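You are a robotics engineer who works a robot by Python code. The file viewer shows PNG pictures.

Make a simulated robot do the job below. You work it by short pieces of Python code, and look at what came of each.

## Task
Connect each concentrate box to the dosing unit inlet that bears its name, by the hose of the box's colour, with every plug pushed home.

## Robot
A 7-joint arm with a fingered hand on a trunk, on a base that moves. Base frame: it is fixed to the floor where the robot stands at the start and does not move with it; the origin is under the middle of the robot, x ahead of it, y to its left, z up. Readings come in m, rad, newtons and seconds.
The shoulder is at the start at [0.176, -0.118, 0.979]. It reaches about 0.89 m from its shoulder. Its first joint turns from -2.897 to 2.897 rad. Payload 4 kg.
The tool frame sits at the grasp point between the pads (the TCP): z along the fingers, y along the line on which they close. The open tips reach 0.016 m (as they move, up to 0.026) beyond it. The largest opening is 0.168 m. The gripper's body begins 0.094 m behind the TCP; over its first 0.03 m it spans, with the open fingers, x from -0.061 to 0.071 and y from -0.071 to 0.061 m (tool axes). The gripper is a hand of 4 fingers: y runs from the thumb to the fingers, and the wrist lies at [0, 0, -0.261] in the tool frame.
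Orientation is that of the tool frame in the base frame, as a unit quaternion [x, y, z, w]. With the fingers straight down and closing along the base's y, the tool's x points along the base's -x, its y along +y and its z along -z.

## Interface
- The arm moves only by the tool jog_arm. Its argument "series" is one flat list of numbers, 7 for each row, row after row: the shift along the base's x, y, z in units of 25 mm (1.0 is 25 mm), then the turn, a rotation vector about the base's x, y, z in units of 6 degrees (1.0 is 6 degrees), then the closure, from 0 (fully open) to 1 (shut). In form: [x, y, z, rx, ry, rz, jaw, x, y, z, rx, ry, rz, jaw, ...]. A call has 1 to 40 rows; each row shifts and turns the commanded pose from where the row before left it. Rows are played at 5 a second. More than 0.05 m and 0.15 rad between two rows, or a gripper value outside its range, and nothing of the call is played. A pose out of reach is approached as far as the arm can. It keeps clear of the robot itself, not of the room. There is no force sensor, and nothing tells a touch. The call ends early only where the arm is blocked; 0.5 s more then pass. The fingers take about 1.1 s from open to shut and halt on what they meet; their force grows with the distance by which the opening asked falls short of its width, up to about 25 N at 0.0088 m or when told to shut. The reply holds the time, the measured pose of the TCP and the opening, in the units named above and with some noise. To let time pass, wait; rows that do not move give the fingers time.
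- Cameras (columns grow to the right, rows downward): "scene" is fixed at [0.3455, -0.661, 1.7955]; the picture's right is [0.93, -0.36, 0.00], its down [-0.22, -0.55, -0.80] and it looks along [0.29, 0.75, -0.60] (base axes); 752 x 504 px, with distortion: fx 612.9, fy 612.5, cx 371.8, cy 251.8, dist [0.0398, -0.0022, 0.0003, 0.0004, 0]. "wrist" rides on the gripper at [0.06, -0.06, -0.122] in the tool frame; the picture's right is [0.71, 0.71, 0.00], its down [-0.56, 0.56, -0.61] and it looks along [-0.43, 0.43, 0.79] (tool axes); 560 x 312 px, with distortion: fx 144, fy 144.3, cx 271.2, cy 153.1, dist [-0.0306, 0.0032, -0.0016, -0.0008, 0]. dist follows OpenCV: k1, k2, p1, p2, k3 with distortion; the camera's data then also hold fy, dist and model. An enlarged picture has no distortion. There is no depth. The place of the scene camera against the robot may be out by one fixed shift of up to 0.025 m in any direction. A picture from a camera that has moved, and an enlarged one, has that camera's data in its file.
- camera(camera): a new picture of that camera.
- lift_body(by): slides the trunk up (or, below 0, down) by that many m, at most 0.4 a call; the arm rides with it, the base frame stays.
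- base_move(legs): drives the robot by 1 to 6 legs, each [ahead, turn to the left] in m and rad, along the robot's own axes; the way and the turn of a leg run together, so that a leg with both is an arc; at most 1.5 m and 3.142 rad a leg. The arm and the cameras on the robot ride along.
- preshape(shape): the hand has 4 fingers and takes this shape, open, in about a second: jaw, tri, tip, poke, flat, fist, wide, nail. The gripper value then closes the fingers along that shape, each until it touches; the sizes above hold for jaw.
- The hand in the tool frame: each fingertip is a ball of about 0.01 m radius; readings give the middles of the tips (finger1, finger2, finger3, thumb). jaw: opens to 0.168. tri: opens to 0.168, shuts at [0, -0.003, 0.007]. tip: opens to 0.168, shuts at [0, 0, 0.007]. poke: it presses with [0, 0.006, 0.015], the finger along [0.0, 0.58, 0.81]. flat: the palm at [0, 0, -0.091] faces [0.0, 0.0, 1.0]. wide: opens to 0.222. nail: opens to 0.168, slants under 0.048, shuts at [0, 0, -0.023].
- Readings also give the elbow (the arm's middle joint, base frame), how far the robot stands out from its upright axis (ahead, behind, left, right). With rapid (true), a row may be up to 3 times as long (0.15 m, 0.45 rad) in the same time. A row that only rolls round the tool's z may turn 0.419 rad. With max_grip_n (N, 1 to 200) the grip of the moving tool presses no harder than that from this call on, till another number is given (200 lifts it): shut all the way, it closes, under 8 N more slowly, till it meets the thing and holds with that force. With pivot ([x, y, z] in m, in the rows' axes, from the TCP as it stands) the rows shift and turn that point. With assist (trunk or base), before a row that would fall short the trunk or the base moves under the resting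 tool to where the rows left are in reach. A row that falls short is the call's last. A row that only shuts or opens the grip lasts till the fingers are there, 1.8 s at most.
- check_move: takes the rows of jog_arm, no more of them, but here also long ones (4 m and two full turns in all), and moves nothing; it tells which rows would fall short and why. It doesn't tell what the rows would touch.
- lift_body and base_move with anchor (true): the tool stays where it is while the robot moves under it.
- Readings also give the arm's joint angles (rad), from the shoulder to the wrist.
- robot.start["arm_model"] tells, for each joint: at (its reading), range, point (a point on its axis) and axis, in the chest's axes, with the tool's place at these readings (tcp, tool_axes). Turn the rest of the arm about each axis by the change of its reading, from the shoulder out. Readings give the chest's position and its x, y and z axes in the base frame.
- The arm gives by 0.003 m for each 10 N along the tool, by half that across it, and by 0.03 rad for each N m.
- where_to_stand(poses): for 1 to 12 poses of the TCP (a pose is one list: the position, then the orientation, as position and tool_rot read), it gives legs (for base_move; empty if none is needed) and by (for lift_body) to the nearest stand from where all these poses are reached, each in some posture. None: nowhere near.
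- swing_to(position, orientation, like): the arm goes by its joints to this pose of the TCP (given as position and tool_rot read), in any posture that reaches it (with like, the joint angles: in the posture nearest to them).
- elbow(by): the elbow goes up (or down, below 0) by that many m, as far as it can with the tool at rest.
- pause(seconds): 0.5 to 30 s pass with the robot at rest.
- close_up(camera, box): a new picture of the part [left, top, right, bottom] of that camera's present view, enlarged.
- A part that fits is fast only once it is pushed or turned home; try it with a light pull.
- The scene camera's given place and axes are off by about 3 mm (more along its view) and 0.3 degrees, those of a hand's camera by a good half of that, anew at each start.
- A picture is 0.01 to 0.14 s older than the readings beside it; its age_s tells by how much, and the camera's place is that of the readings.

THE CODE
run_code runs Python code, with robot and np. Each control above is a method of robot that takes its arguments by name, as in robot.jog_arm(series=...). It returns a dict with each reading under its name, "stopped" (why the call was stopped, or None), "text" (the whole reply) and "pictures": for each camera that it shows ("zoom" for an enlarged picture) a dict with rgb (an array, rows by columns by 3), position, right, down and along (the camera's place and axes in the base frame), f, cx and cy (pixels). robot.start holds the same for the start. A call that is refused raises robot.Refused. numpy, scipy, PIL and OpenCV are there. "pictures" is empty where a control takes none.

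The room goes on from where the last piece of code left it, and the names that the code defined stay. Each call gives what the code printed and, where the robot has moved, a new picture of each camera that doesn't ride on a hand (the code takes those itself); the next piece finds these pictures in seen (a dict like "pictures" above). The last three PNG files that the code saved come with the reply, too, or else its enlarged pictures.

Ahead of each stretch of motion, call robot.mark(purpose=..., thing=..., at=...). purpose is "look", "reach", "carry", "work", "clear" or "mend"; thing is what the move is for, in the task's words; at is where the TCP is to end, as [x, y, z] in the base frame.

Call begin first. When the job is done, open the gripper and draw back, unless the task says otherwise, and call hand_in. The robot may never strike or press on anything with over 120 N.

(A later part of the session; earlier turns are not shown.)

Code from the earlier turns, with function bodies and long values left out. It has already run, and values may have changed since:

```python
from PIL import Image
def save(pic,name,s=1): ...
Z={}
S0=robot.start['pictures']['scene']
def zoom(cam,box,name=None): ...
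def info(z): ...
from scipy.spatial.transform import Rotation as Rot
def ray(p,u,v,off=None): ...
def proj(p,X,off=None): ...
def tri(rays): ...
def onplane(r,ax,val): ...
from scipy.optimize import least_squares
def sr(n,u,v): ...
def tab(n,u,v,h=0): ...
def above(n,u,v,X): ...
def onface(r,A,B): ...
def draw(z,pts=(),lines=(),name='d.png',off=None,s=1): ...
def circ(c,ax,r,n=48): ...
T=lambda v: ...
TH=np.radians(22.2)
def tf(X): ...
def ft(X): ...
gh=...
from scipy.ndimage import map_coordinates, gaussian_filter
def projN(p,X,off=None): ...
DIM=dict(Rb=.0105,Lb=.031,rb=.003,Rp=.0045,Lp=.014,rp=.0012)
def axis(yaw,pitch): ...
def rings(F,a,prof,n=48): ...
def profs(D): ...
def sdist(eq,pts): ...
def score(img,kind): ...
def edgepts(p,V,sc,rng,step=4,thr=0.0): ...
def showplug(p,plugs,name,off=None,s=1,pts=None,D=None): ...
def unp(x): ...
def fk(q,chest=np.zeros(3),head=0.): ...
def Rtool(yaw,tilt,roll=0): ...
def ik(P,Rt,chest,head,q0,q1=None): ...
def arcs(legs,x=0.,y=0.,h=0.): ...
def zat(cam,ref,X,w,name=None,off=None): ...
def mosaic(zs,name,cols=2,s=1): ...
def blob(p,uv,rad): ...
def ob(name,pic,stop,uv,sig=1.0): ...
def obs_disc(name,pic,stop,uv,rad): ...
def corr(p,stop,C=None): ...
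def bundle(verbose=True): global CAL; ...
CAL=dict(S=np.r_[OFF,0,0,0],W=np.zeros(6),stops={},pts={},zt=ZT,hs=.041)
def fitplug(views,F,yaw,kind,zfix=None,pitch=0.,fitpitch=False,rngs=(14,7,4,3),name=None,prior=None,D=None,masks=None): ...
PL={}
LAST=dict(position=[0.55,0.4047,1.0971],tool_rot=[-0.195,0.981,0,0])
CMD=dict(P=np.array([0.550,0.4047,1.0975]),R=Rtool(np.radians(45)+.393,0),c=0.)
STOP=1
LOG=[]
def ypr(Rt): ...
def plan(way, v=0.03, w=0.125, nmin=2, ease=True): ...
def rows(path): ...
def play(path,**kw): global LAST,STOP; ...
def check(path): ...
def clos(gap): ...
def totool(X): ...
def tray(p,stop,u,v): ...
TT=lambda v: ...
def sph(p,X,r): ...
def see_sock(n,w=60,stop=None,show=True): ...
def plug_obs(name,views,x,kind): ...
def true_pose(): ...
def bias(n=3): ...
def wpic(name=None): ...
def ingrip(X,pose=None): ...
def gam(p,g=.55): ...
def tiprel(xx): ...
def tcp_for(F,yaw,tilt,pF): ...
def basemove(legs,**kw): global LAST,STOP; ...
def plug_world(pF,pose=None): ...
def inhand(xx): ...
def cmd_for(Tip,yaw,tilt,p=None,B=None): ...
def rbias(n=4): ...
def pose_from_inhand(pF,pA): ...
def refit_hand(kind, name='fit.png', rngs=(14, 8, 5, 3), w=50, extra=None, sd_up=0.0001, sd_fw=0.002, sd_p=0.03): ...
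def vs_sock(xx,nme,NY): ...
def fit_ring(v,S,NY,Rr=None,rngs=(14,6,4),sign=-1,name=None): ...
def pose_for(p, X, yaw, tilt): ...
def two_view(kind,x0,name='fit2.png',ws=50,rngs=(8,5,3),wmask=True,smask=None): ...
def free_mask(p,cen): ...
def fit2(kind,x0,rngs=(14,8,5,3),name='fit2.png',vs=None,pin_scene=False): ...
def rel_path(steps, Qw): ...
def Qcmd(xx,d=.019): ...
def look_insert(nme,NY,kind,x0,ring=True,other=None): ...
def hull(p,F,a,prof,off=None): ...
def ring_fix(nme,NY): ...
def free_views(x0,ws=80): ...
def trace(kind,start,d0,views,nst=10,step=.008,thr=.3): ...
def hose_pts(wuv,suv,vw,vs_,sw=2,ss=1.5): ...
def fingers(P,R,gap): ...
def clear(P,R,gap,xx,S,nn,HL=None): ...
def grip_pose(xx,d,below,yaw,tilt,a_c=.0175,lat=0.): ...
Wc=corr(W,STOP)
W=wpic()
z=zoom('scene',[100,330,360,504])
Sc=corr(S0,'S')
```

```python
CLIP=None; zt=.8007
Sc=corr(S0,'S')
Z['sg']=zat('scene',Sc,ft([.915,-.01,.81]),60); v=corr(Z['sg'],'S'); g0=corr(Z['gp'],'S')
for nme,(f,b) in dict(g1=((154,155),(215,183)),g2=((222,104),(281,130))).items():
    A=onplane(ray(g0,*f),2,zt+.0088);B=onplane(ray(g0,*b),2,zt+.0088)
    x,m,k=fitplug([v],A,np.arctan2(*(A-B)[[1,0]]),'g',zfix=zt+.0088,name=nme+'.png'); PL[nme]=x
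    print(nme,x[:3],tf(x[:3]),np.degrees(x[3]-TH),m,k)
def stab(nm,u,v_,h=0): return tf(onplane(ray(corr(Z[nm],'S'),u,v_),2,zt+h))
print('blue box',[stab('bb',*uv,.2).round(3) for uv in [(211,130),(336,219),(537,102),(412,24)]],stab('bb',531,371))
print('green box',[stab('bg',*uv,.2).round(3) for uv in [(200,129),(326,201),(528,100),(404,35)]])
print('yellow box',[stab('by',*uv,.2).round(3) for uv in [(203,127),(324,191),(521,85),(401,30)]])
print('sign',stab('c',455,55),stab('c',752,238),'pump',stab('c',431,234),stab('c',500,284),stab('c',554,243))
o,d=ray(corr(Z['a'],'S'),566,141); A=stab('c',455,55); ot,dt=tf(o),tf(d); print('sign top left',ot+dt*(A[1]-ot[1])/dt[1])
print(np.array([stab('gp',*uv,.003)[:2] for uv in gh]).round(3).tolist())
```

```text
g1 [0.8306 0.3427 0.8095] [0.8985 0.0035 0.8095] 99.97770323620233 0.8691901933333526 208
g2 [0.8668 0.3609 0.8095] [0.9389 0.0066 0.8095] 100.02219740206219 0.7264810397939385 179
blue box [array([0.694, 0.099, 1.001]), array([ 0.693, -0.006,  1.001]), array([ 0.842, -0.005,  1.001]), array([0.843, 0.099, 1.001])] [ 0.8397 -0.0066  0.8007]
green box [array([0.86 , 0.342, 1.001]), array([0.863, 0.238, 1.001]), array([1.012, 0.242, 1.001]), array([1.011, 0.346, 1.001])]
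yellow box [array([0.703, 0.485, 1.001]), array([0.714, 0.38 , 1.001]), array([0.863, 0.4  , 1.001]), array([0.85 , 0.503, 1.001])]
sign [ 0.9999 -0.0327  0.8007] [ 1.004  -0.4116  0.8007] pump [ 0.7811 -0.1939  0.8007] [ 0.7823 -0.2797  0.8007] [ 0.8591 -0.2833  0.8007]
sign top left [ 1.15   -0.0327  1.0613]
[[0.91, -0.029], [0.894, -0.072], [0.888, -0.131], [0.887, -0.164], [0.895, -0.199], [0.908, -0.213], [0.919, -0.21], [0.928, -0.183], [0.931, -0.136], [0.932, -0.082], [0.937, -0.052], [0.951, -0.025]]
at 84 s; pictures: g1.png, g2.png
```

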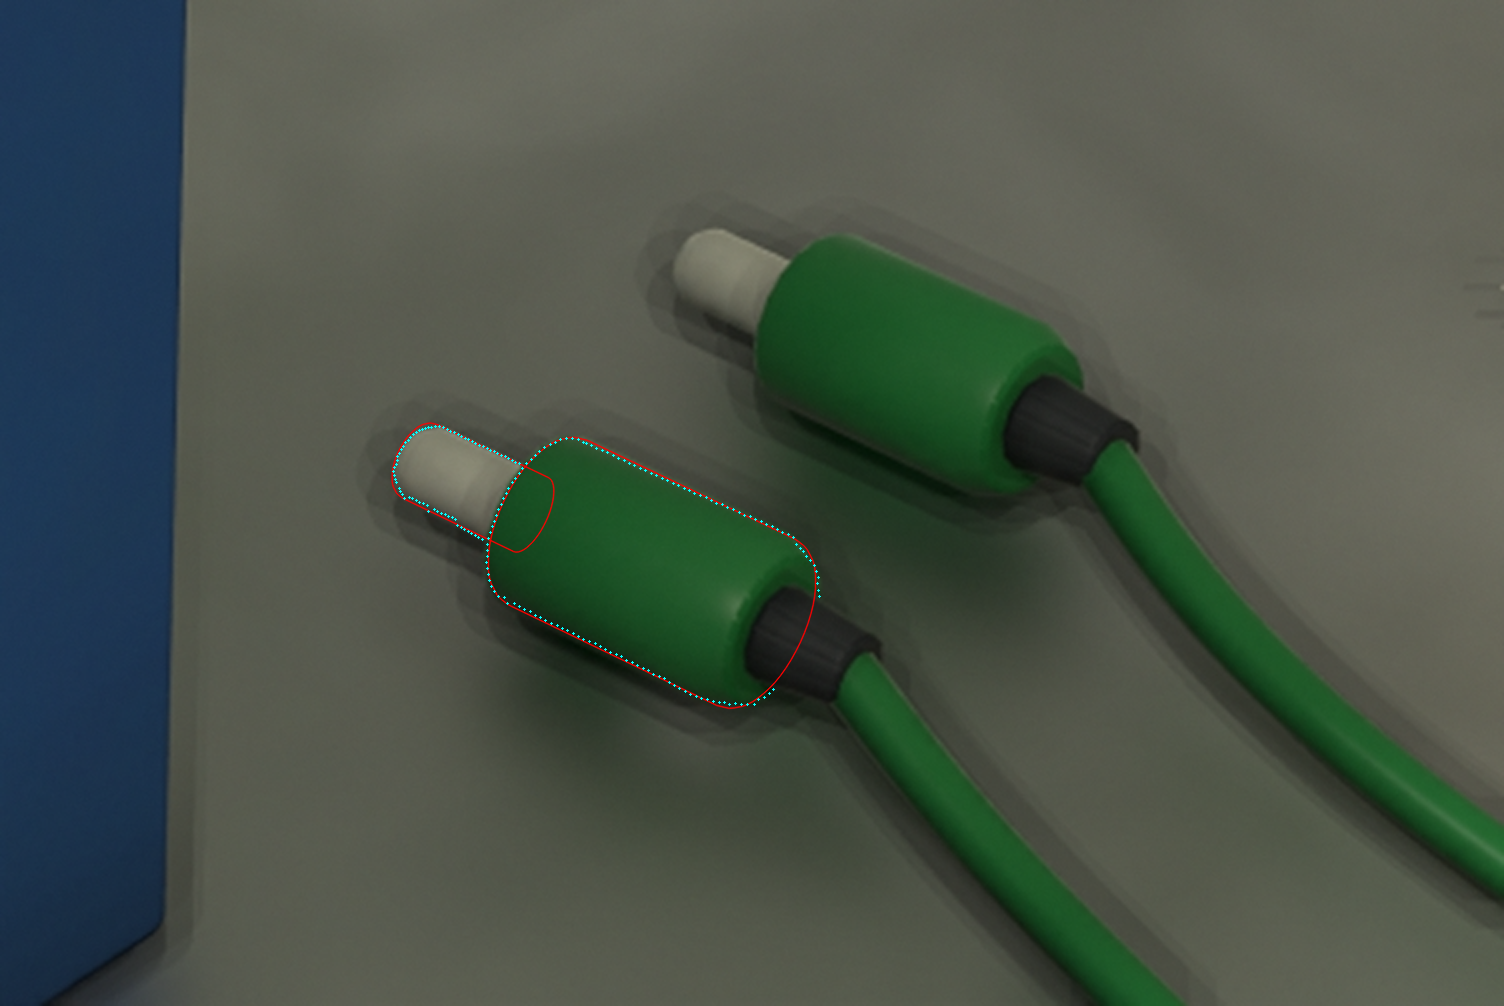

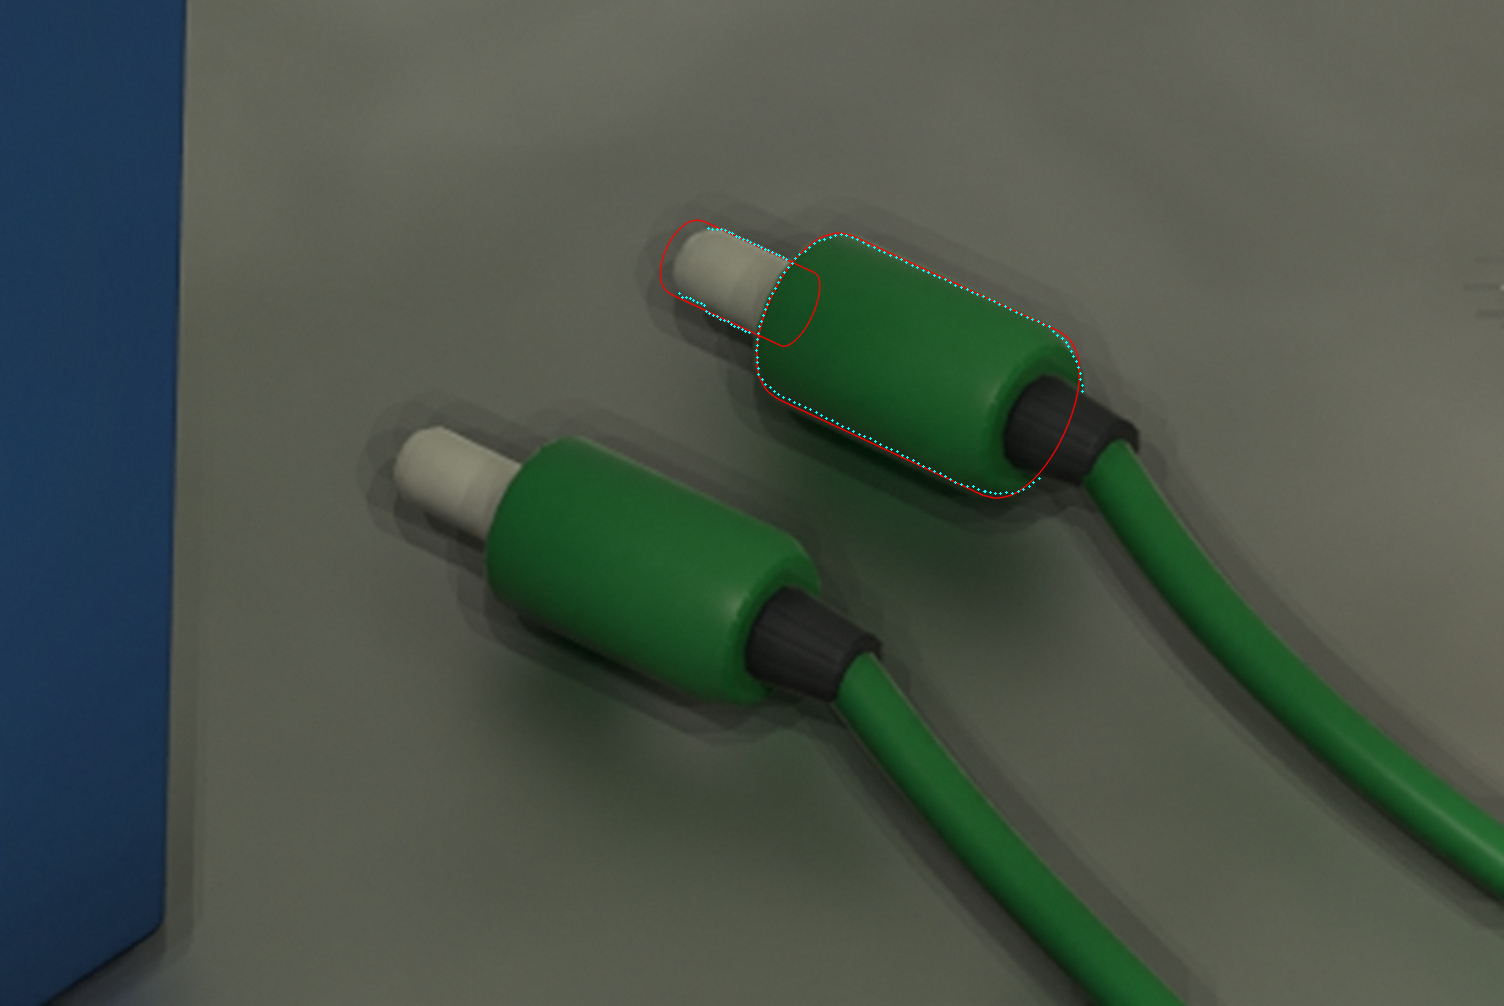

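```python
# rough world model, table frame
BOX=dict(blue=(.6895,.841,-.007,.097,1.006,0),green=(.857,1.008,.235,.340,1.006,1.3),yellow=(.7045,.855,.376,.481,1.006,6.6),du=(1.044,1.19,.002,.200,1.04,0))
def dist_world(X):
    X=tf(X); out={}
    for k,(u0,u1,v0,v1,zz,ang) in BOX.items():
        c=np.array([u0,(v0+v1)/2]); a_=np.radians(ang); d=X[:2]-c; p=np.array([d[0]*np.cos(a_)+d[1]*np.sin(a_),-d[0]*np.sin(a_)+d[1]*np.cos(a_),X[2]])
        q=np.array([max(-p[0],p[0]-(u1-u0)),abs(p[1])-(v1-v0)/2,p[2]-zz]); out[k]=np.linalg.norm(np.maximum(q,0))+min(q.max(),0)
    e=np.array([.15,.26])/.3002; d=np.array([X[0]-1.0,X[2]-.8]); s_=d@e; t_=d@[-e[1],e[0]]
    out['sign']=np.linalg.norm([max(-s_,s_-.30,0),max(t_,0),max(X[1]+.033,-.41-X[1],0)])
    out['pump']=np.linalg.norm([max(np.hypot(X[0]-.812,X[1]+.237)-.055,0),max(X[2]-.97,0)])
    q=np.array([.579-X[0],X[1]-.6,X[2]-.801,.765-X[2]]); q=np.array([q[0],q[1],max(q[2],q[3])]); out['table']=np.linalg.norm(np.maximum(q,0))+min(q.max(),0)
    return out
def hand_spheres(P,R,gap):
    t,m=fingers(P,R,gap); S=[('tip',q,.011) for q in t]+[('mid',q,.012) for q in m]
    S+=[('knuckle',P+R@np.array([*d,-.10]),.016) for d in ([.043,0],[-.043,0],[0,.043],[0,-.043])]
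    S+=[('palm',P+R@np.array([0,0,-.118]),.046),('cam',P+R@np.array([.06,-.06,-.128]),.018),('j7',P+R@np.array([0,0,-.19]),.04),('wrist',P+R@np.array([0,0,-.261]),.056)]
    return S
def clearance(path,B=np.zeros(3),skip=(),arm=False):
    worst={}; q0=np.array(LAST['joint angles']); ch=np.array(LAST['chest position']); hd=np.arctan2(LAST['chest axes'][0][1],LAST['chest axes'][0][0])
    for i,(P,R,c) in enumerate(path):
        S=hand_spheres(P+B,R,.168*(1-c))
        if arm:
            q0,e=ik(P+B,R,ch,hd,q0); J=fk(q0,ch,hd)[2]
            S+=[('j5',J[4],.06),('fore',(J[3]+J[4])/2,.055),('elbow',J[3],.07),('upper',(J[2]+J[3])/2,.055),('shoulder',J[2],.075),('j2',J[1]-[0,0,.03],.06)]
        for nm,X,r_ in S:
            for k,d in dist_world(X).items():
                if k not in skip and (k not in worst or d-r_<worst[k][0]): worst[k]=(d-r_,nm,i)
    print('clear mm:',{k:(round(v[0]*1e3),v[1],v[2]) for k,v in worst.items() if v[0]<.06},q0.round(2) if arm else '')
co=clos(.044)
x=PL['g2']; ag=axis(x[3],0); Gg=x[:3]-.033*ag; Gg[2]=zt+.0185
robot.mark(purpose='reach',thing='plug of the green hose',at=[float(v) for v in Gg])
w1=(ft([.625,.04,.855]),TH,np.radians(22),co); w2=(ft([.605,-.035,.92]),TH+np.radians(25),np.radians(0),co)
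path=plan([w1,w2],v=.025); clearance(path,arm=True); check(path)
full=plan([w1,w2,(ft([.72,-.105,.93]),TH+np.radians(70),0,co),(ft([.88,-.075,.93]),x[3],0,co),(Gg+[0,0,.05],x[3],0,co),(Gg,x[3],0,co)],v=.03); clearance(full,arm=True); check(full)
```

```text
clear mm: {'blue': (13, 'mid', 0), 'table': (11, 'tip', 0)} [-0.94  1.86  0.27  1.86 -0.    1.01 -2.13]
8 rows: every row is in reach
fingertips at the last pose, as now bent (base frame): [[0.541, 0.194, 0.913], [0.571, 0.227, 0.914], [0.603, 0.196, 0.913], [0.573, 0.164, 0.914]]
clear mm: {'blue': (10, 'mid', 20), 'du': (51, 'mid', 23), 'sign': (18, 'mid', 25), 'pump': (10, 'mid', 14), 'table': (0, 'tip', 25)} [-0.08  0.39  1.03  0.95 -0.    1.16 -2.84]
26 rows: every row is in reach
fingertips at the last pose, as now bent (base frame): [[0.876, 0.302, 0.812], [0.852, 0.339, 0.813], [0.89, 0.362, 0.812], [0.913, 0.325, 0.813]]
at 84 s; pictures: scene
```

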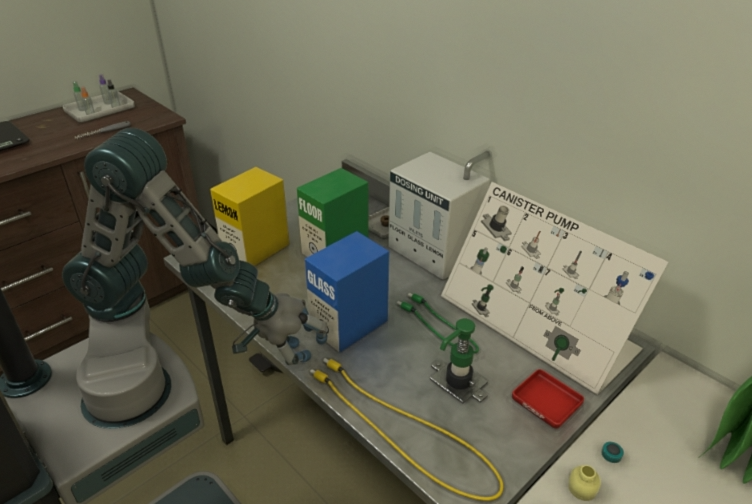

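```python
w2=(ft([.608,-.035,.945]),TH+np.radians(25),np.radians(0),co)
path=plan([w1,w2],v=.028); r=play(path)
W=wpic(); save(gam(W,.7),'w.png',2)
z=zoom('wrist',[200,0,400,112]); Z['fl1']=z; save(gam(z,.6),'z.png',2)
```

```text
stop 15 t 85.7 stopped None pos [0.574  0.1962 0.9451] err mm [-2.2 -1.1  0.1] rot err [ 0.0062 -0.0079 -0.0044] gap 0.0439
  q [-0.922, 1.843, 0.213, 1.841, -0.019, 1.084, -2.121] chest [0.1622, 0.195, 1.0591] tips [[0.0315, 0.0001, 0.0072], [-0.0001, 0.0314, 0.0058], [-0.0314, -0.0004, 0.0066], [-0.0006, -0.0306, 0.0057]]
at 86 s; pictures: scene, w.png, z.png
```

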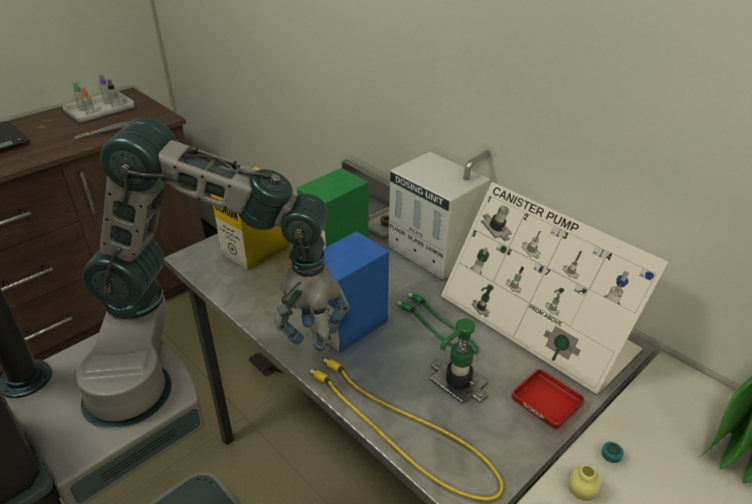

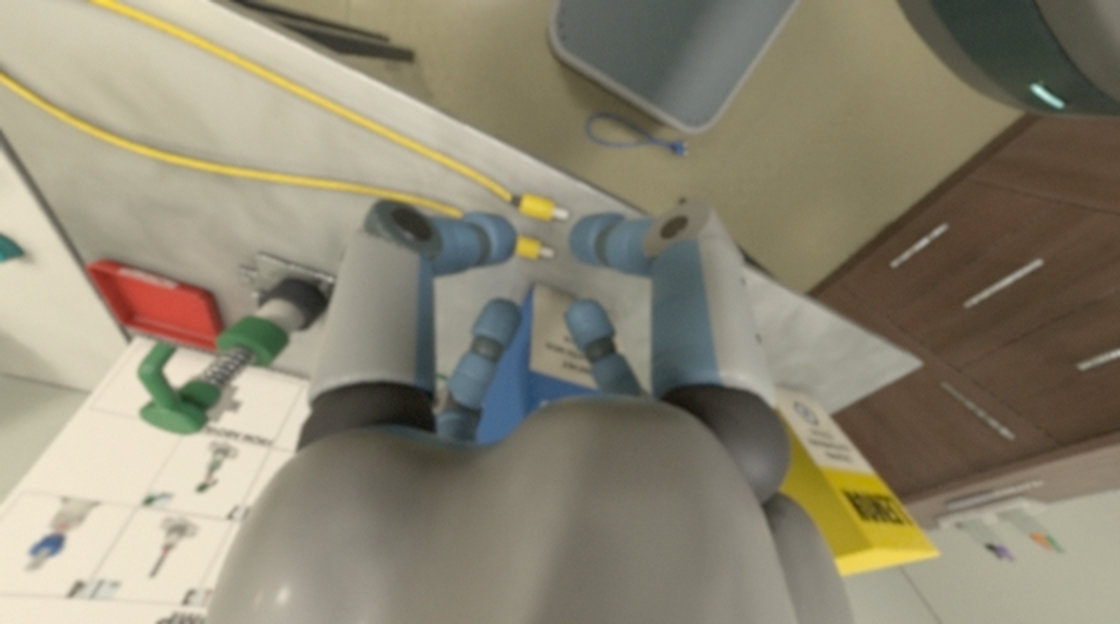

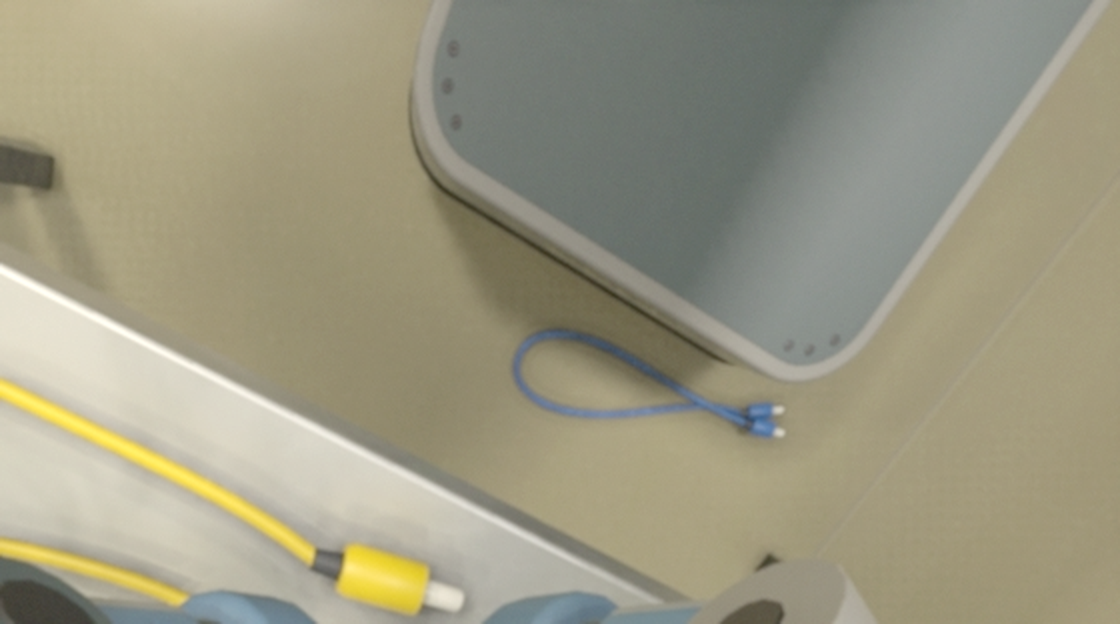

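```python
z=zoom('wrist',[285,45,355,85]); Z['fl2']=z
vf=corr(Z['fl1'],15)
for uv in [(782,410),(782,433),(515,370),(560,333)]: print(tf(onplane(ray(vf,uv[0]/2,uv[1]/2),2,.008)))
Bq=np.mean([l[3]-l[1] for l in LOG[-5:]],0); print(Bq)
yg=x[3]-np.radians(5)
Cg=x[:3]-.0165*ag; Gg=Cg-.0178*axis(yg,0); Gg[2]=zt+.0175
path=plan([(ft([.73,-.078,1.005]),TH+np.radians(65),0,co),(ft([.86,-.08,.99]),yg,0,co),(ft([.935,-.04,.915]),yg,0,co),(Gg-Bq+[0,0,.04],yg,0,co)],v=.035)
clearance(path,arm=True); check(path)
```

```text
[0.4787 0.4259 0.008 ]
[0.4983 0.4439 0.008 ]
[0.5812 0.1064 0.008 ]
[0.5271 0.1351 0.008 ]
[-0.0017 -0.0012 -0.0002]
clear mm: {'blue': (9, 'mid', 11), 'du': (46, 'mid', 16), 'sign': (40, 'tip', 16), 'table': (39, 'tip', 16)} [-0.27  0.63  1.09  0.71 -0.    1.34 -2.81]
17 rows: every row is in reach
fingertips at the last pose, as now bent (base frame): [[0.875, 0.302, 0.851], [0.854, 0.341, 0.852], [0.894, 0.361, 0.851], [0.914, 0.322, 0.852]]
at 86 s; pictures: scene, 162_zoom.png
```

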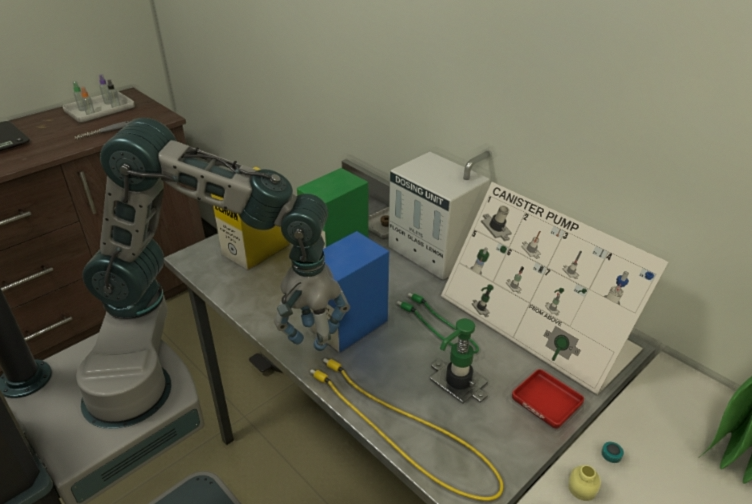

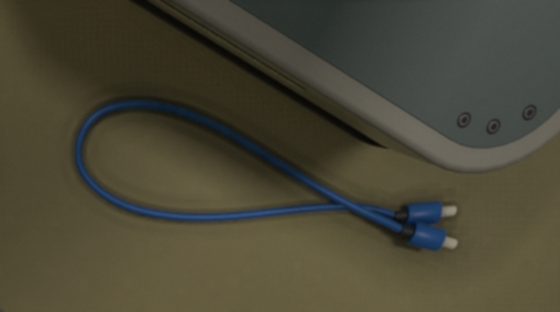

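```python
path=plan([(ft([.73,-.085,1.005]),TH+np.radians(65),0,co),(ft([.86,-.092,.995]),yg,0,co),(ft([.938,-.05,.92]),yg,0,co),(Gg-Bq+[0,0,.035],yg,0,co)],v=.035)
clearance(path,arm=True)
r=play(path)
W=wpic(); save(gam(W,.7),'w.png',2)
ims=[];cand={}
for nme in ('Fin','Gin','Lin'):
    try:
        z,c,im=see_sock(nme); cand[nme]=(z,c); ims.append(im)
    except Exception as e: print(nme,e)
Z['wg']=zat('wrist',corr(W,STOP),x[:3]-.02*ag,100)
mosaic(ims+[gam(Z['wg'])],'m.png',2,1.3)
```

```text
clear mm: {'blue': (17, 'tip', 3), 'du': (46, 'mid', 17), 'sign': (38, 'tip', 17), 'pump': (54, 'tip', 8), 'table': (34, 'tip', 17)} [-0.23  0.59  1.07  0.76 -0.    1.31 -2.8 ]
stop 16 t 89.6 stopped None pos [0.8823 0.3302 0.8542] err mm [-3.1 -2.1  0.8] rot err [ 0.004  -0.0021 -0.0007] gap 0.0439
  q [-0.37, 0.82, 1.351, 0.23, -0.421, 1.557, -2.47] chest [0.1616, 0.1932, 1.0582] tips [[0.0315, 0.0001, 0.0072], [-0.0001, 0.0314, 0.0058], [-0.0314, -0.0004, 0.0066], [-0.0006, -0.0306, 0.0057]]
Fin pred [279.5 152.2] seen [288.8 134.3] area 4332 rad 24.1
Gin pred [284.9 152.7] seen [307.  174.9] area 3986 rad 27.9
Lin pred [280.4 153.8] seen [289.3 185.9] area 7520 rad 34.3
at 90 s; pictures: scene, w.png, m.png
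```

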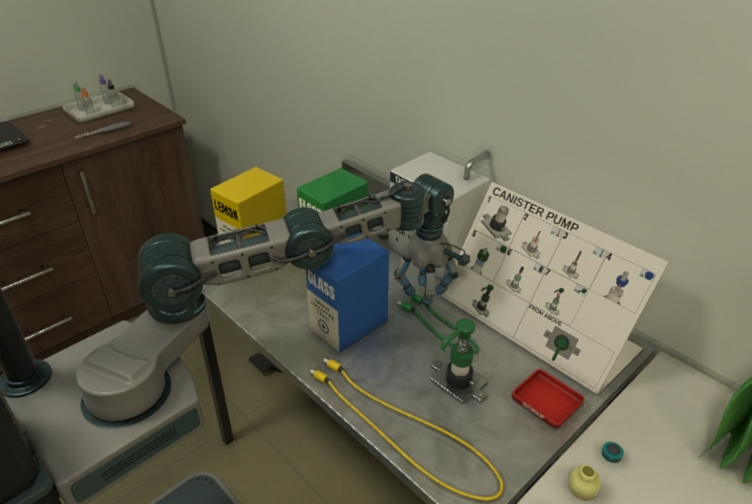

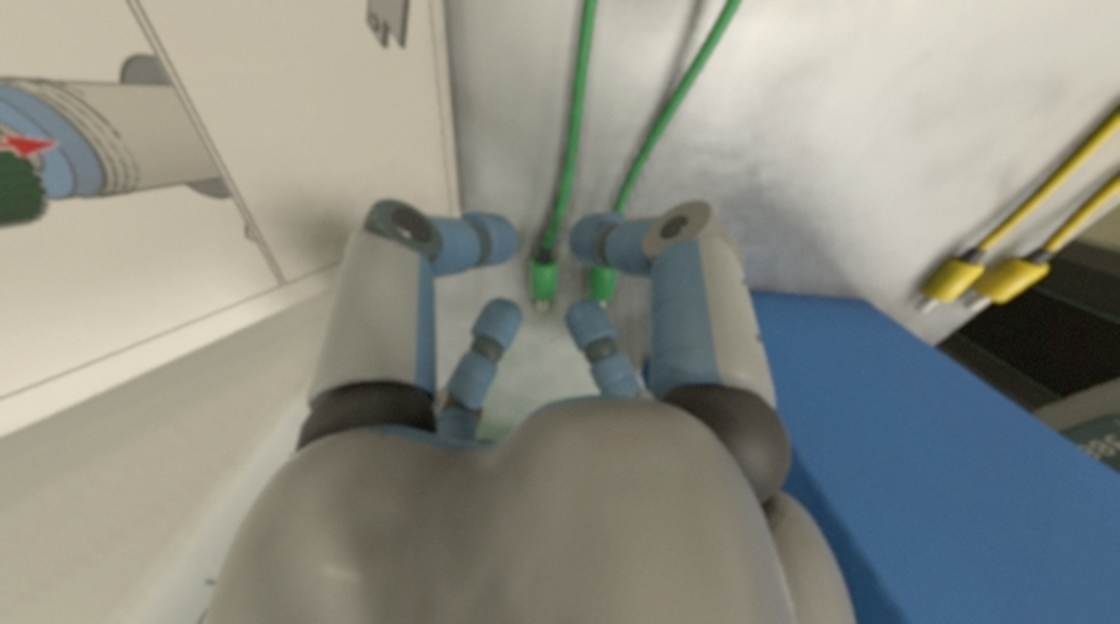

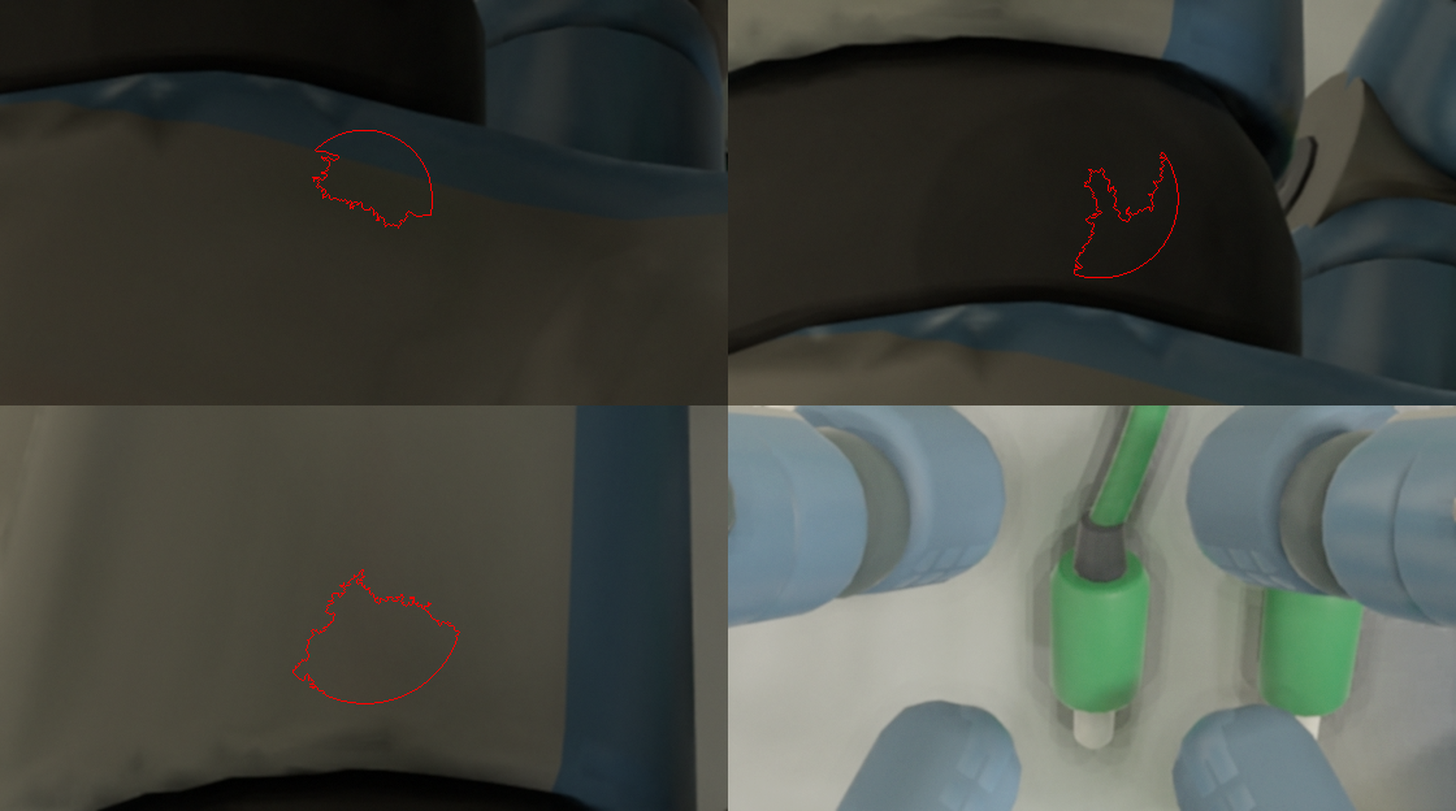

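```python
print('elbow',tf(LAST['elbow']))
Z['wg2']=zat('wrist',corr(W,STOP),x[:3]-.008*ag,60)
vs=[corr(Z['wg2'],STOP),corr(Z['sg'],'S')]
xw,m,k=fitplug(vs[:1],x[:3],x[3],'g',zfix=x[2],fitpitch=False,rngs=(24,14,8,5,3)); print('wrist only',xw,np.degrees(xw[3:]),m,k)
xg,m,k=fitplug(vs,xw[:3],x[3],'g',fitpitch=True,name='fit.png',rngs=(16,8,5,3)); print('both',xg,np.degrees(xg[3:]),m,k)
Image.open('fit.png').resize((1504,503)).save('fit2.png')
tiprel(xg)
```

```text
elbow [0.676  0.0633 1.0827]
wrist only [ 0.8687  0.3603  0.8095  2.0078 -0.    ] [115.0382  -0.0023] 0.9394106680151424 213
both [ 0.8686  0.3604  0.8082  2.0132 -0.1187] [115.3503  -6.7987] 0.9179967764549675 390
  tip along -0.0602 lat 0.0222 up 0.0317
  tip along -0.0162 lat 0.0234 up 0.0385
  tip along -0.0151 lat -0.0212 up 0.0380
  tip along -0.0580 lat -0.0222 up 0.0337
at 90 s; pictures: fit2.png
```

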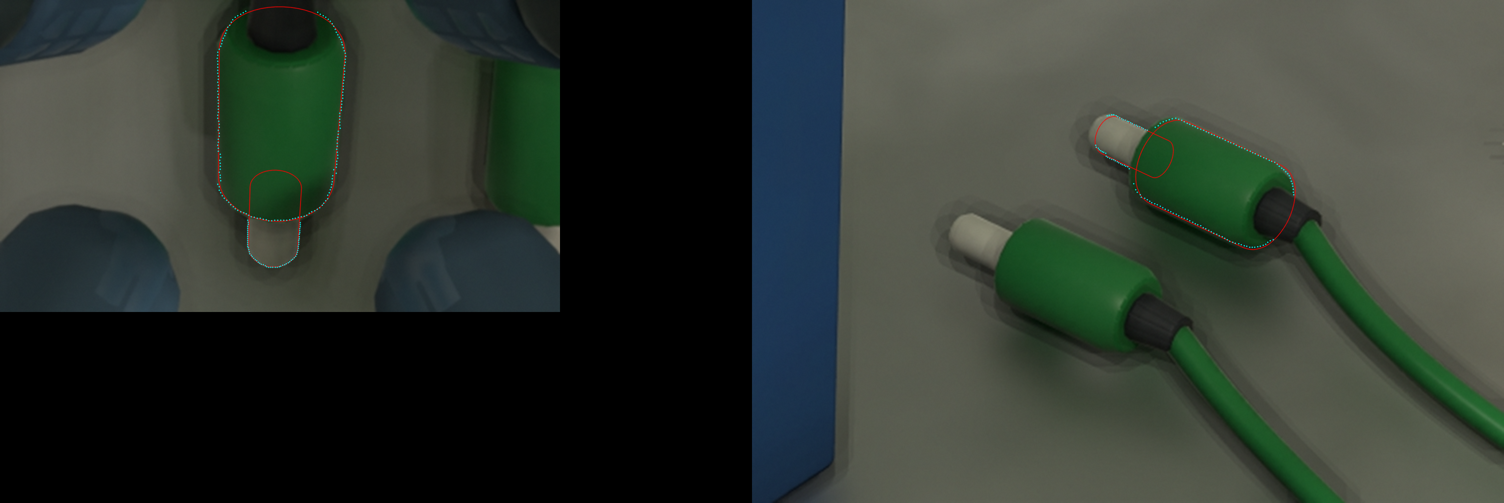

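```python
def other(fn,**kw):
    global LAST,STOP
    r=fn(**kw); LAST=r; STOP+=1
    Pm=np.array(r['position']);Rm=Rot.from_quat(r['tool_rot']).as_matrix()
    LOG.append((STOP,CMD['P'].copy(),CMD['R'].copy(),Pm,Rm,r))
    print('stop',STOP,r['stopped'],Pm,'err',((Pm-CMD['P'])*1000).round(1),Rot.from_matrix(Rm@CMD['R'].T).as_rotvec().round(4),'q',r['joint angles'],'elbow',tf(r['elbow']),r['chest position'])
    return r
r=other(robot.elbow,by=.08); print(r['text'][:300])
```

```text
stop 17 None [0.8832 0.3318 0.8527] err [-2.2 -0.5 -0.7] [ 0.004  -0.0021  0.0021] q [-0.229, 0.588, 1.049, 0.805, -0.017, 1.286, -2.786] elbow [0.6737 0.073  1.1586] [0.1618, 0.1955, 1.0597]
time_s: 91.1
position: [0.8832, 0.3318, 0.8527]
tool_rot: [-0.59, 0.807, 0.001, 0.002]
finger_gap: 0.0439
shape: jaw
fingertips: [[0.0315, 0.0001, 0.0072], [-0.0001, 0.0314, 0.0058], [-0.0314, -0.0004, 0.0066], [-0.0006, -0.0306, 0.0057]]
joint angles: [-0.229, 0.588, 1.049, 0.805, -0.017, 1.286, -2
at 91 s; pictures: scene
```

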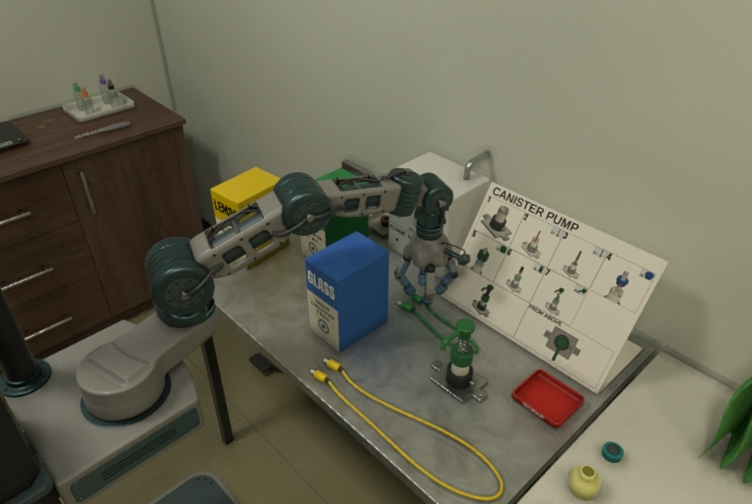

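```python
W=wpic(); vs=[corr(zat('wrist',corr(W,STOP),xg[:3]-.008*ag,60),STOP),corr(Z['sg'],'S')]
xs_,m,k=fitplug(vs[1:],xg[:3]+[-.0015,.001,0],xg[3],'g',zfix=.8087,pitch=xg[4],rngs=(16,8,5,3)); print('scene',xs_,np.degrees(xs_[3:]),m)
xw,m,k=fitplug(vs[:1],xg[:3],xg[3],'g',zfix=.8087,pitch=xg[4],rngs=(24,14,8,5,3)); print('wrist',xw,np.degrees(xw[3:]),m)
xg=xw; tiprel(xg)
def pick_pose(xx,d,tilt,dyaw=0,lat=0,ztab=.8007,a_c=.0178,a_open=.0228):
    yy=xx[3]+dyaw; C=xx[:3]-d*axis(xx[3],xx[4]); G=C-(a_c*np.cos(tilt)+.007*np.sin(tilt))*axis(yy,0)+lat*axis(yy+np.pi/2,0)
    G[2]=ztab+.0093+.007*np.cos(tilt)+a_open*abs(np.sin(tilt)); return G,yy
LATB=.0015   # the wrist picture shows the finger gap's middle this far right of the model's
tp=np.radians(2); Gg,yg=pick_pose(xg,.016,tp,np.radians(-1),LATB)
Bq=true_pose()[0]-CMD['P']; Bq[2]=-.0003; print(Bq)
path=plan([(Gg-Bq+[0,0,.012],yg,tp,co),(Gg-Bq,yg,tp,co)],v=.012); r=play(path); print('elbow',tf(r['elbow']))
W=wpic(); Z['wg3']=zat('wrist',corr(W,STOP),xg[:3]-.025*ag,110); save(gam(Z['wg3']),'z.png',2)
Z['sg3']=zat('scene',Sc,xg[:3]-.025*ag,60); save(gam(Z['sg3']),'z2.png',1.5)
xg2,m,k=fitplug([corr(zat('wrist',corr(W,STOP),xg[:3]-.008*ag,64),STOP)],xg[:3],xg[3],'g',zfix=.8087,pitch=xg[4],rngs=(24,14,8,5,3)); print(xg2,np.degrees(xg2[3:]),m); tiprel(xg2)
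```

```text
scene [ 0.8677  0.3609  0.8087  2.0151 -0.1186] [115.4561  -6.7935] 0.7328084726281503
wrist [ 0.8694  0.3606  0.8087  2.0125 -0.1186] [115.3102  -6.7934] 0.7992821914390902
  tip along -0.0589 lat 0.0214 up 0.0299
  tip along -0.0149 lat 0.0227 up 0.0366
  tip along -0.0136 lat -0.0219 up 0.0362
  tip along -0.0565 lat -0.0230 up 0.0318
[-0.0022 -0.0005 -0.0003]
stop 18 t 92.5 stopped None pos [0.8823 0.3288 0.8185] err mm [-2.2 -0.9  0.4] rot err [ 0.0017  0.004  -0.0031] gap 0.0441
  q [-0.201, 0.583, 1.115, 0.805, -0.101, 1.237, -2.677] chest [0.1616, 0.1953, 1.0597] tips [[0.0315, 0.0001, 0.0072], [-0.0001, 0.0314, 0.0058], [-0.0314, -0.0004, 0.0066], [-0.0006, -0.0306, 0.0057]]
elbow [0.6783 0.0572 1.1451]
[ 0.8693  0.3616  0.8087  2.0164 -0.1187] [115.5296  -6.7988] 0.9018298876158326
  tip along -0.0564 lat 0.0253 up -0.0049
  tip along -0.0127 lat 0.0240 up 0.0034
  tip along -0.0139 lat -0.0206 up 0.0023
  tip along -0.0567 lat -0.0192 up -0.0035
at 93 s; pictures: scene, z.png, z2.png
```

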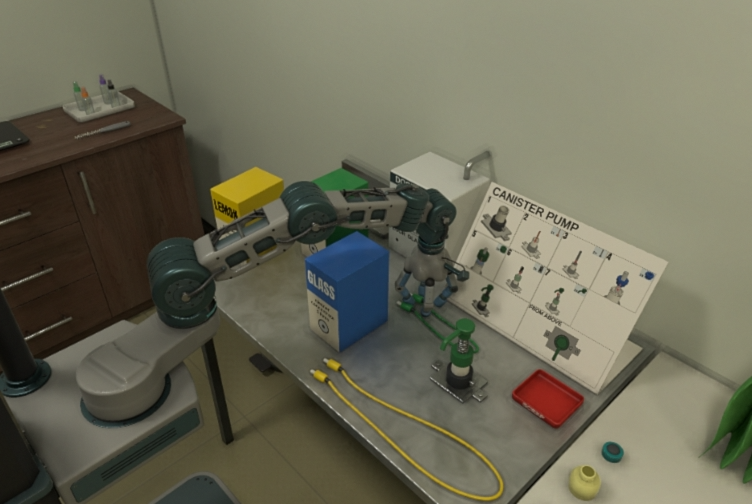

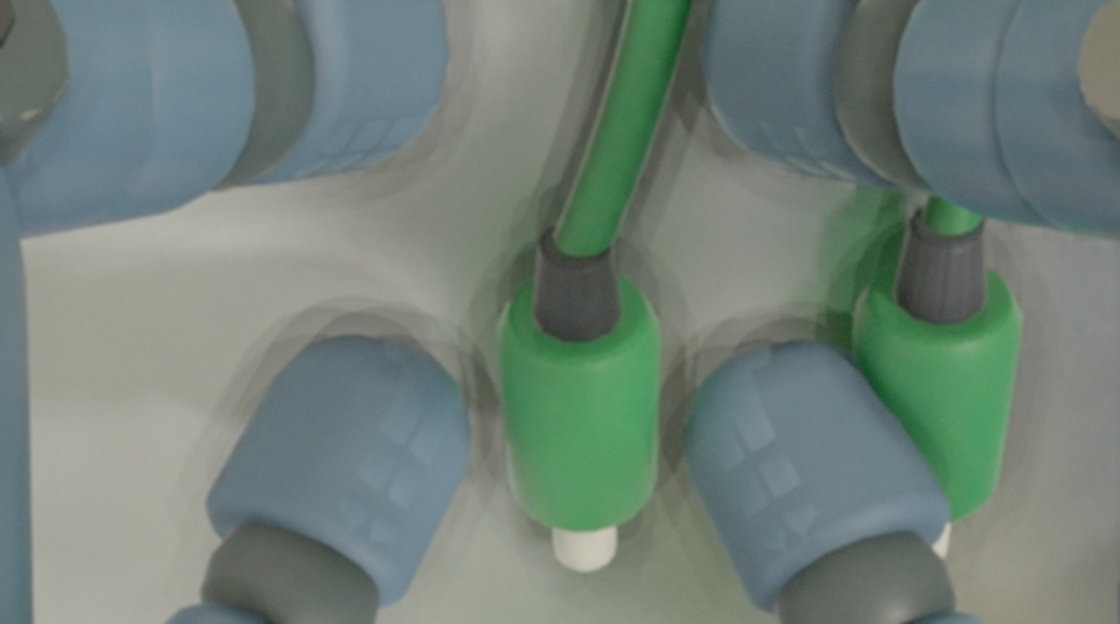

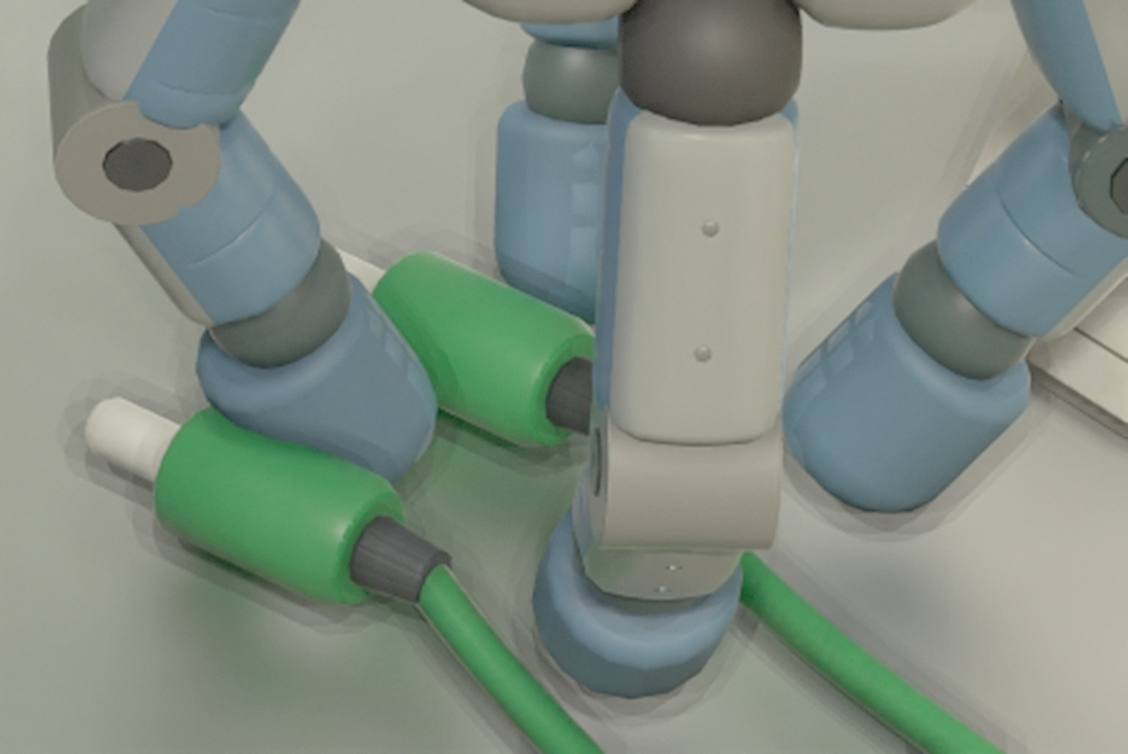

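```python
P=CMD['P'].copy(); Rr=CMD['R'].copy(); P2=P+[0,0,-.0012]; cg=clos(.028)
r=play([(P2,Rr,co),(P2,Rr,clos(.037)),(P2,Rr,cg)],max_grip_n=15)
W=wpic(); z=zat('wrist',corr(W,STOP),xg[:3]-.025*ag,110); save(gam(z),'z.png',2)
z=zat('scene',Sc,xg[:3]-.025*ag,60); save(gam(z),'z2.png',1.5)
```

```text
stop 19 t 94.5 stopped None pos [0.8833 0.3304 0.8155] err mm [-1.2  0.7 -1.4] rot err [ 0.0012  0.0012 -0.0015] gap 0.0309
  q [-0.199, 0.583, 1.119, 0.805, -0.103, 1.234, -2.674] chest [0.1618, 0.1954, 1.0597] tips [[0.0123, 0.0007, 0.002], [-0.0001, 0.0212, 0.0036], [-0.0216, 0.0, 0.0049], [0.0003, -0.016, 0.0021]]
at 96 s; pictures: scene, z.png, z2.png
```

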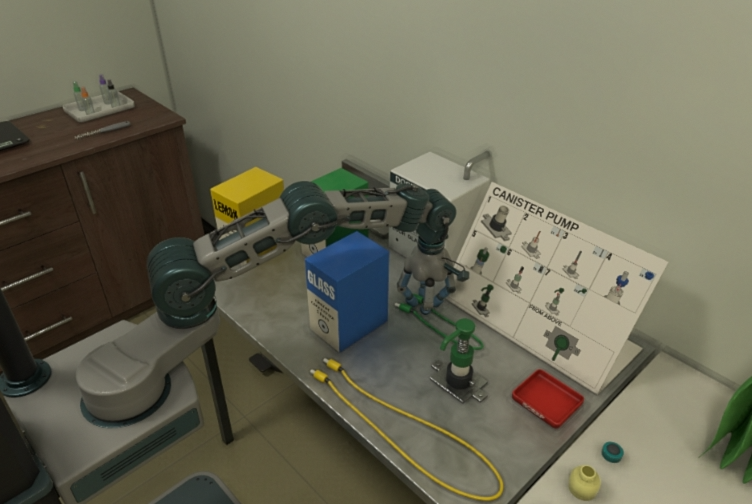

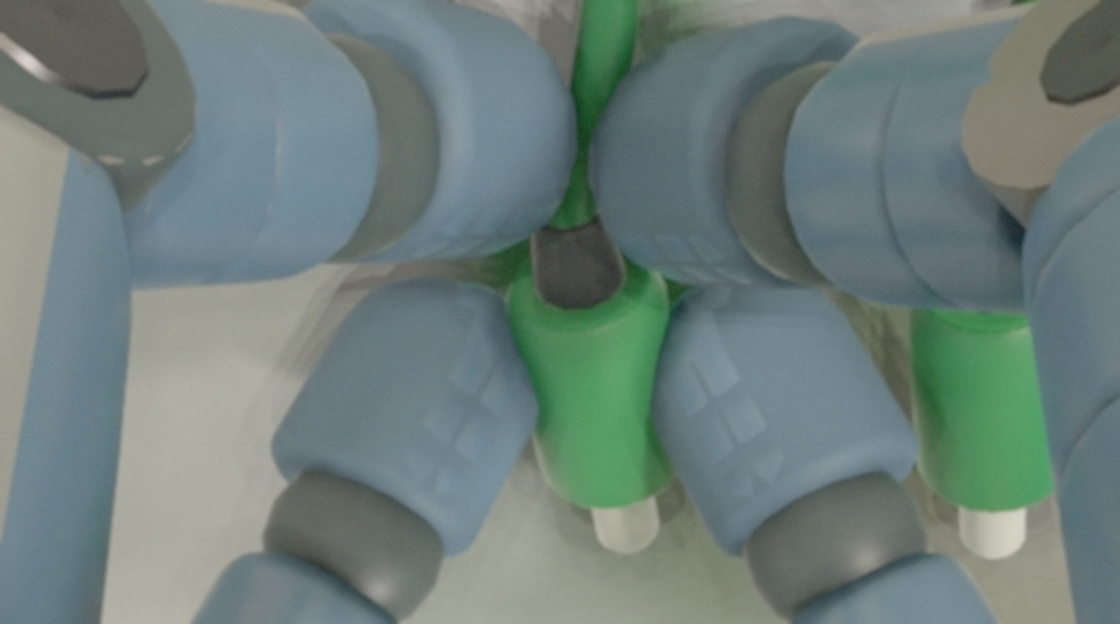

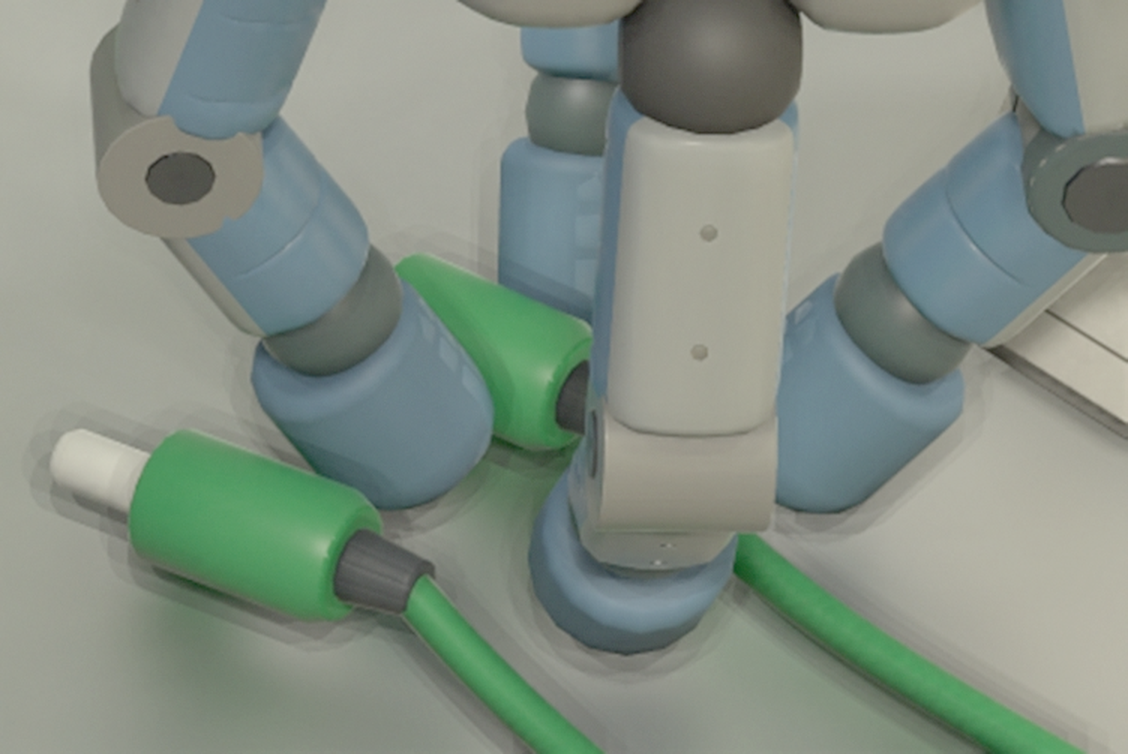

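```python
x0=xg2.copy(); x0[3]+=.12; x0[:3]-=.002*axis(x0[3],0)
vs=free_views(x0,64)
def fitg(kind,x0,vs,rngs=(20,12,8,5,3),name='fit2.png',pin_scene=False,sp=.004,sa=.1,zprior=None):
    pr=profs(DIM); vs=vs[:2]
    SC=[(score(p['rgb'],kind),score(p['rgb'],'w')) for p in vs]; x=x0.copy()
    for rng in rngs:
        E=[]; a=axis(x[3],x[4])
        for j,(p,(sb,sw)) in enumerate(zip(vs,SC)):
            Vb,eb=hull(p,x[:3],a,pr[0]); Vp,ep=hull(p,x[:3],a,pr[1])
            e=edgepts(p,Vb,sb,rng,3 if j==0 else 2,.02)
            if len(e):
                d=e-Vb.mean(0); d/=np.linalg.norm(d,axis=1)[:,None]; o=e+5*d; im=gaussian_filter(np.asarray(p['rgb'],float),(1,1,0))
                c=np.stack([map_coordinates(im[...,k],[o[:,1],o[:,0]],order=1,mode='nearest') for k in range(3)],1)
                e=e[((c[:,2]-c[:,0])/(c.sum(1)+30)*3<.10)&(c.mean(1)>25)]
            E.append((j,0,e))
            if j==0 or pin_scene:
                e=edgepts(p,Vp,sw,rng,2,.015)
                if len(e): e=e[sdist(eb,e)>3]
                E.append((j,1,e))
        def res(y):
            a=axis(y[3],y[4]); r=np.concatenate([sdist(hull(vs[j],y[:3],a,pr[k])[1],e)*(1.5 if j else 1) for j,k,e in E if len(e)])
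            r=np.sign(r)*np.sqrt(np.log1p((r/1.2)**2))*1.2
            return np.r_[r,(y[:3]-x0[:3])/sp,(y[3:]-x0[3:])/sa,zprior(y) if zprior else []]
        x=least_squares(res,x,x_scale=[.001]*3+[.05]*2).x
    ims=[]
    for j,p in enumerate(vs):
        showplug(gam(p),[(x[:3],axis(x[3],x[4]))],'/tmp/t.png',None,1.6 if j==0 else 1,np.concatenate([e for jj,k,e in E if jj==j])); ims.append(np.array(Image.open('/tmp/t.png')))
    mosaic(ims,name,2); print('fit',x[:3],np.degrees(x[3:]).round(1),[len(e) for _,_,e in E]); return x
xg3=fitg('g',x0,vs); inhand(xg3); tiprel(xg3)
```

```text
fit [0.8681 0.3632 0.8063] [119.4  -5.1] [82, 55, 39]
in hand: F [ 0.0358  0.0004 -0.0106] yaw 5.2 pitch -7.2
  tip along -0.0437 lat 0.0127 up 0.0031
  tip along -0.0200 lat 0.0163 up 0.0044
  tip along -0.0224 lat -0.0137 up 0.0029
  tip along -0.0488 lat -0.0072 up 0.0024
at 97 s; pictures: t.png, fit2.png
```

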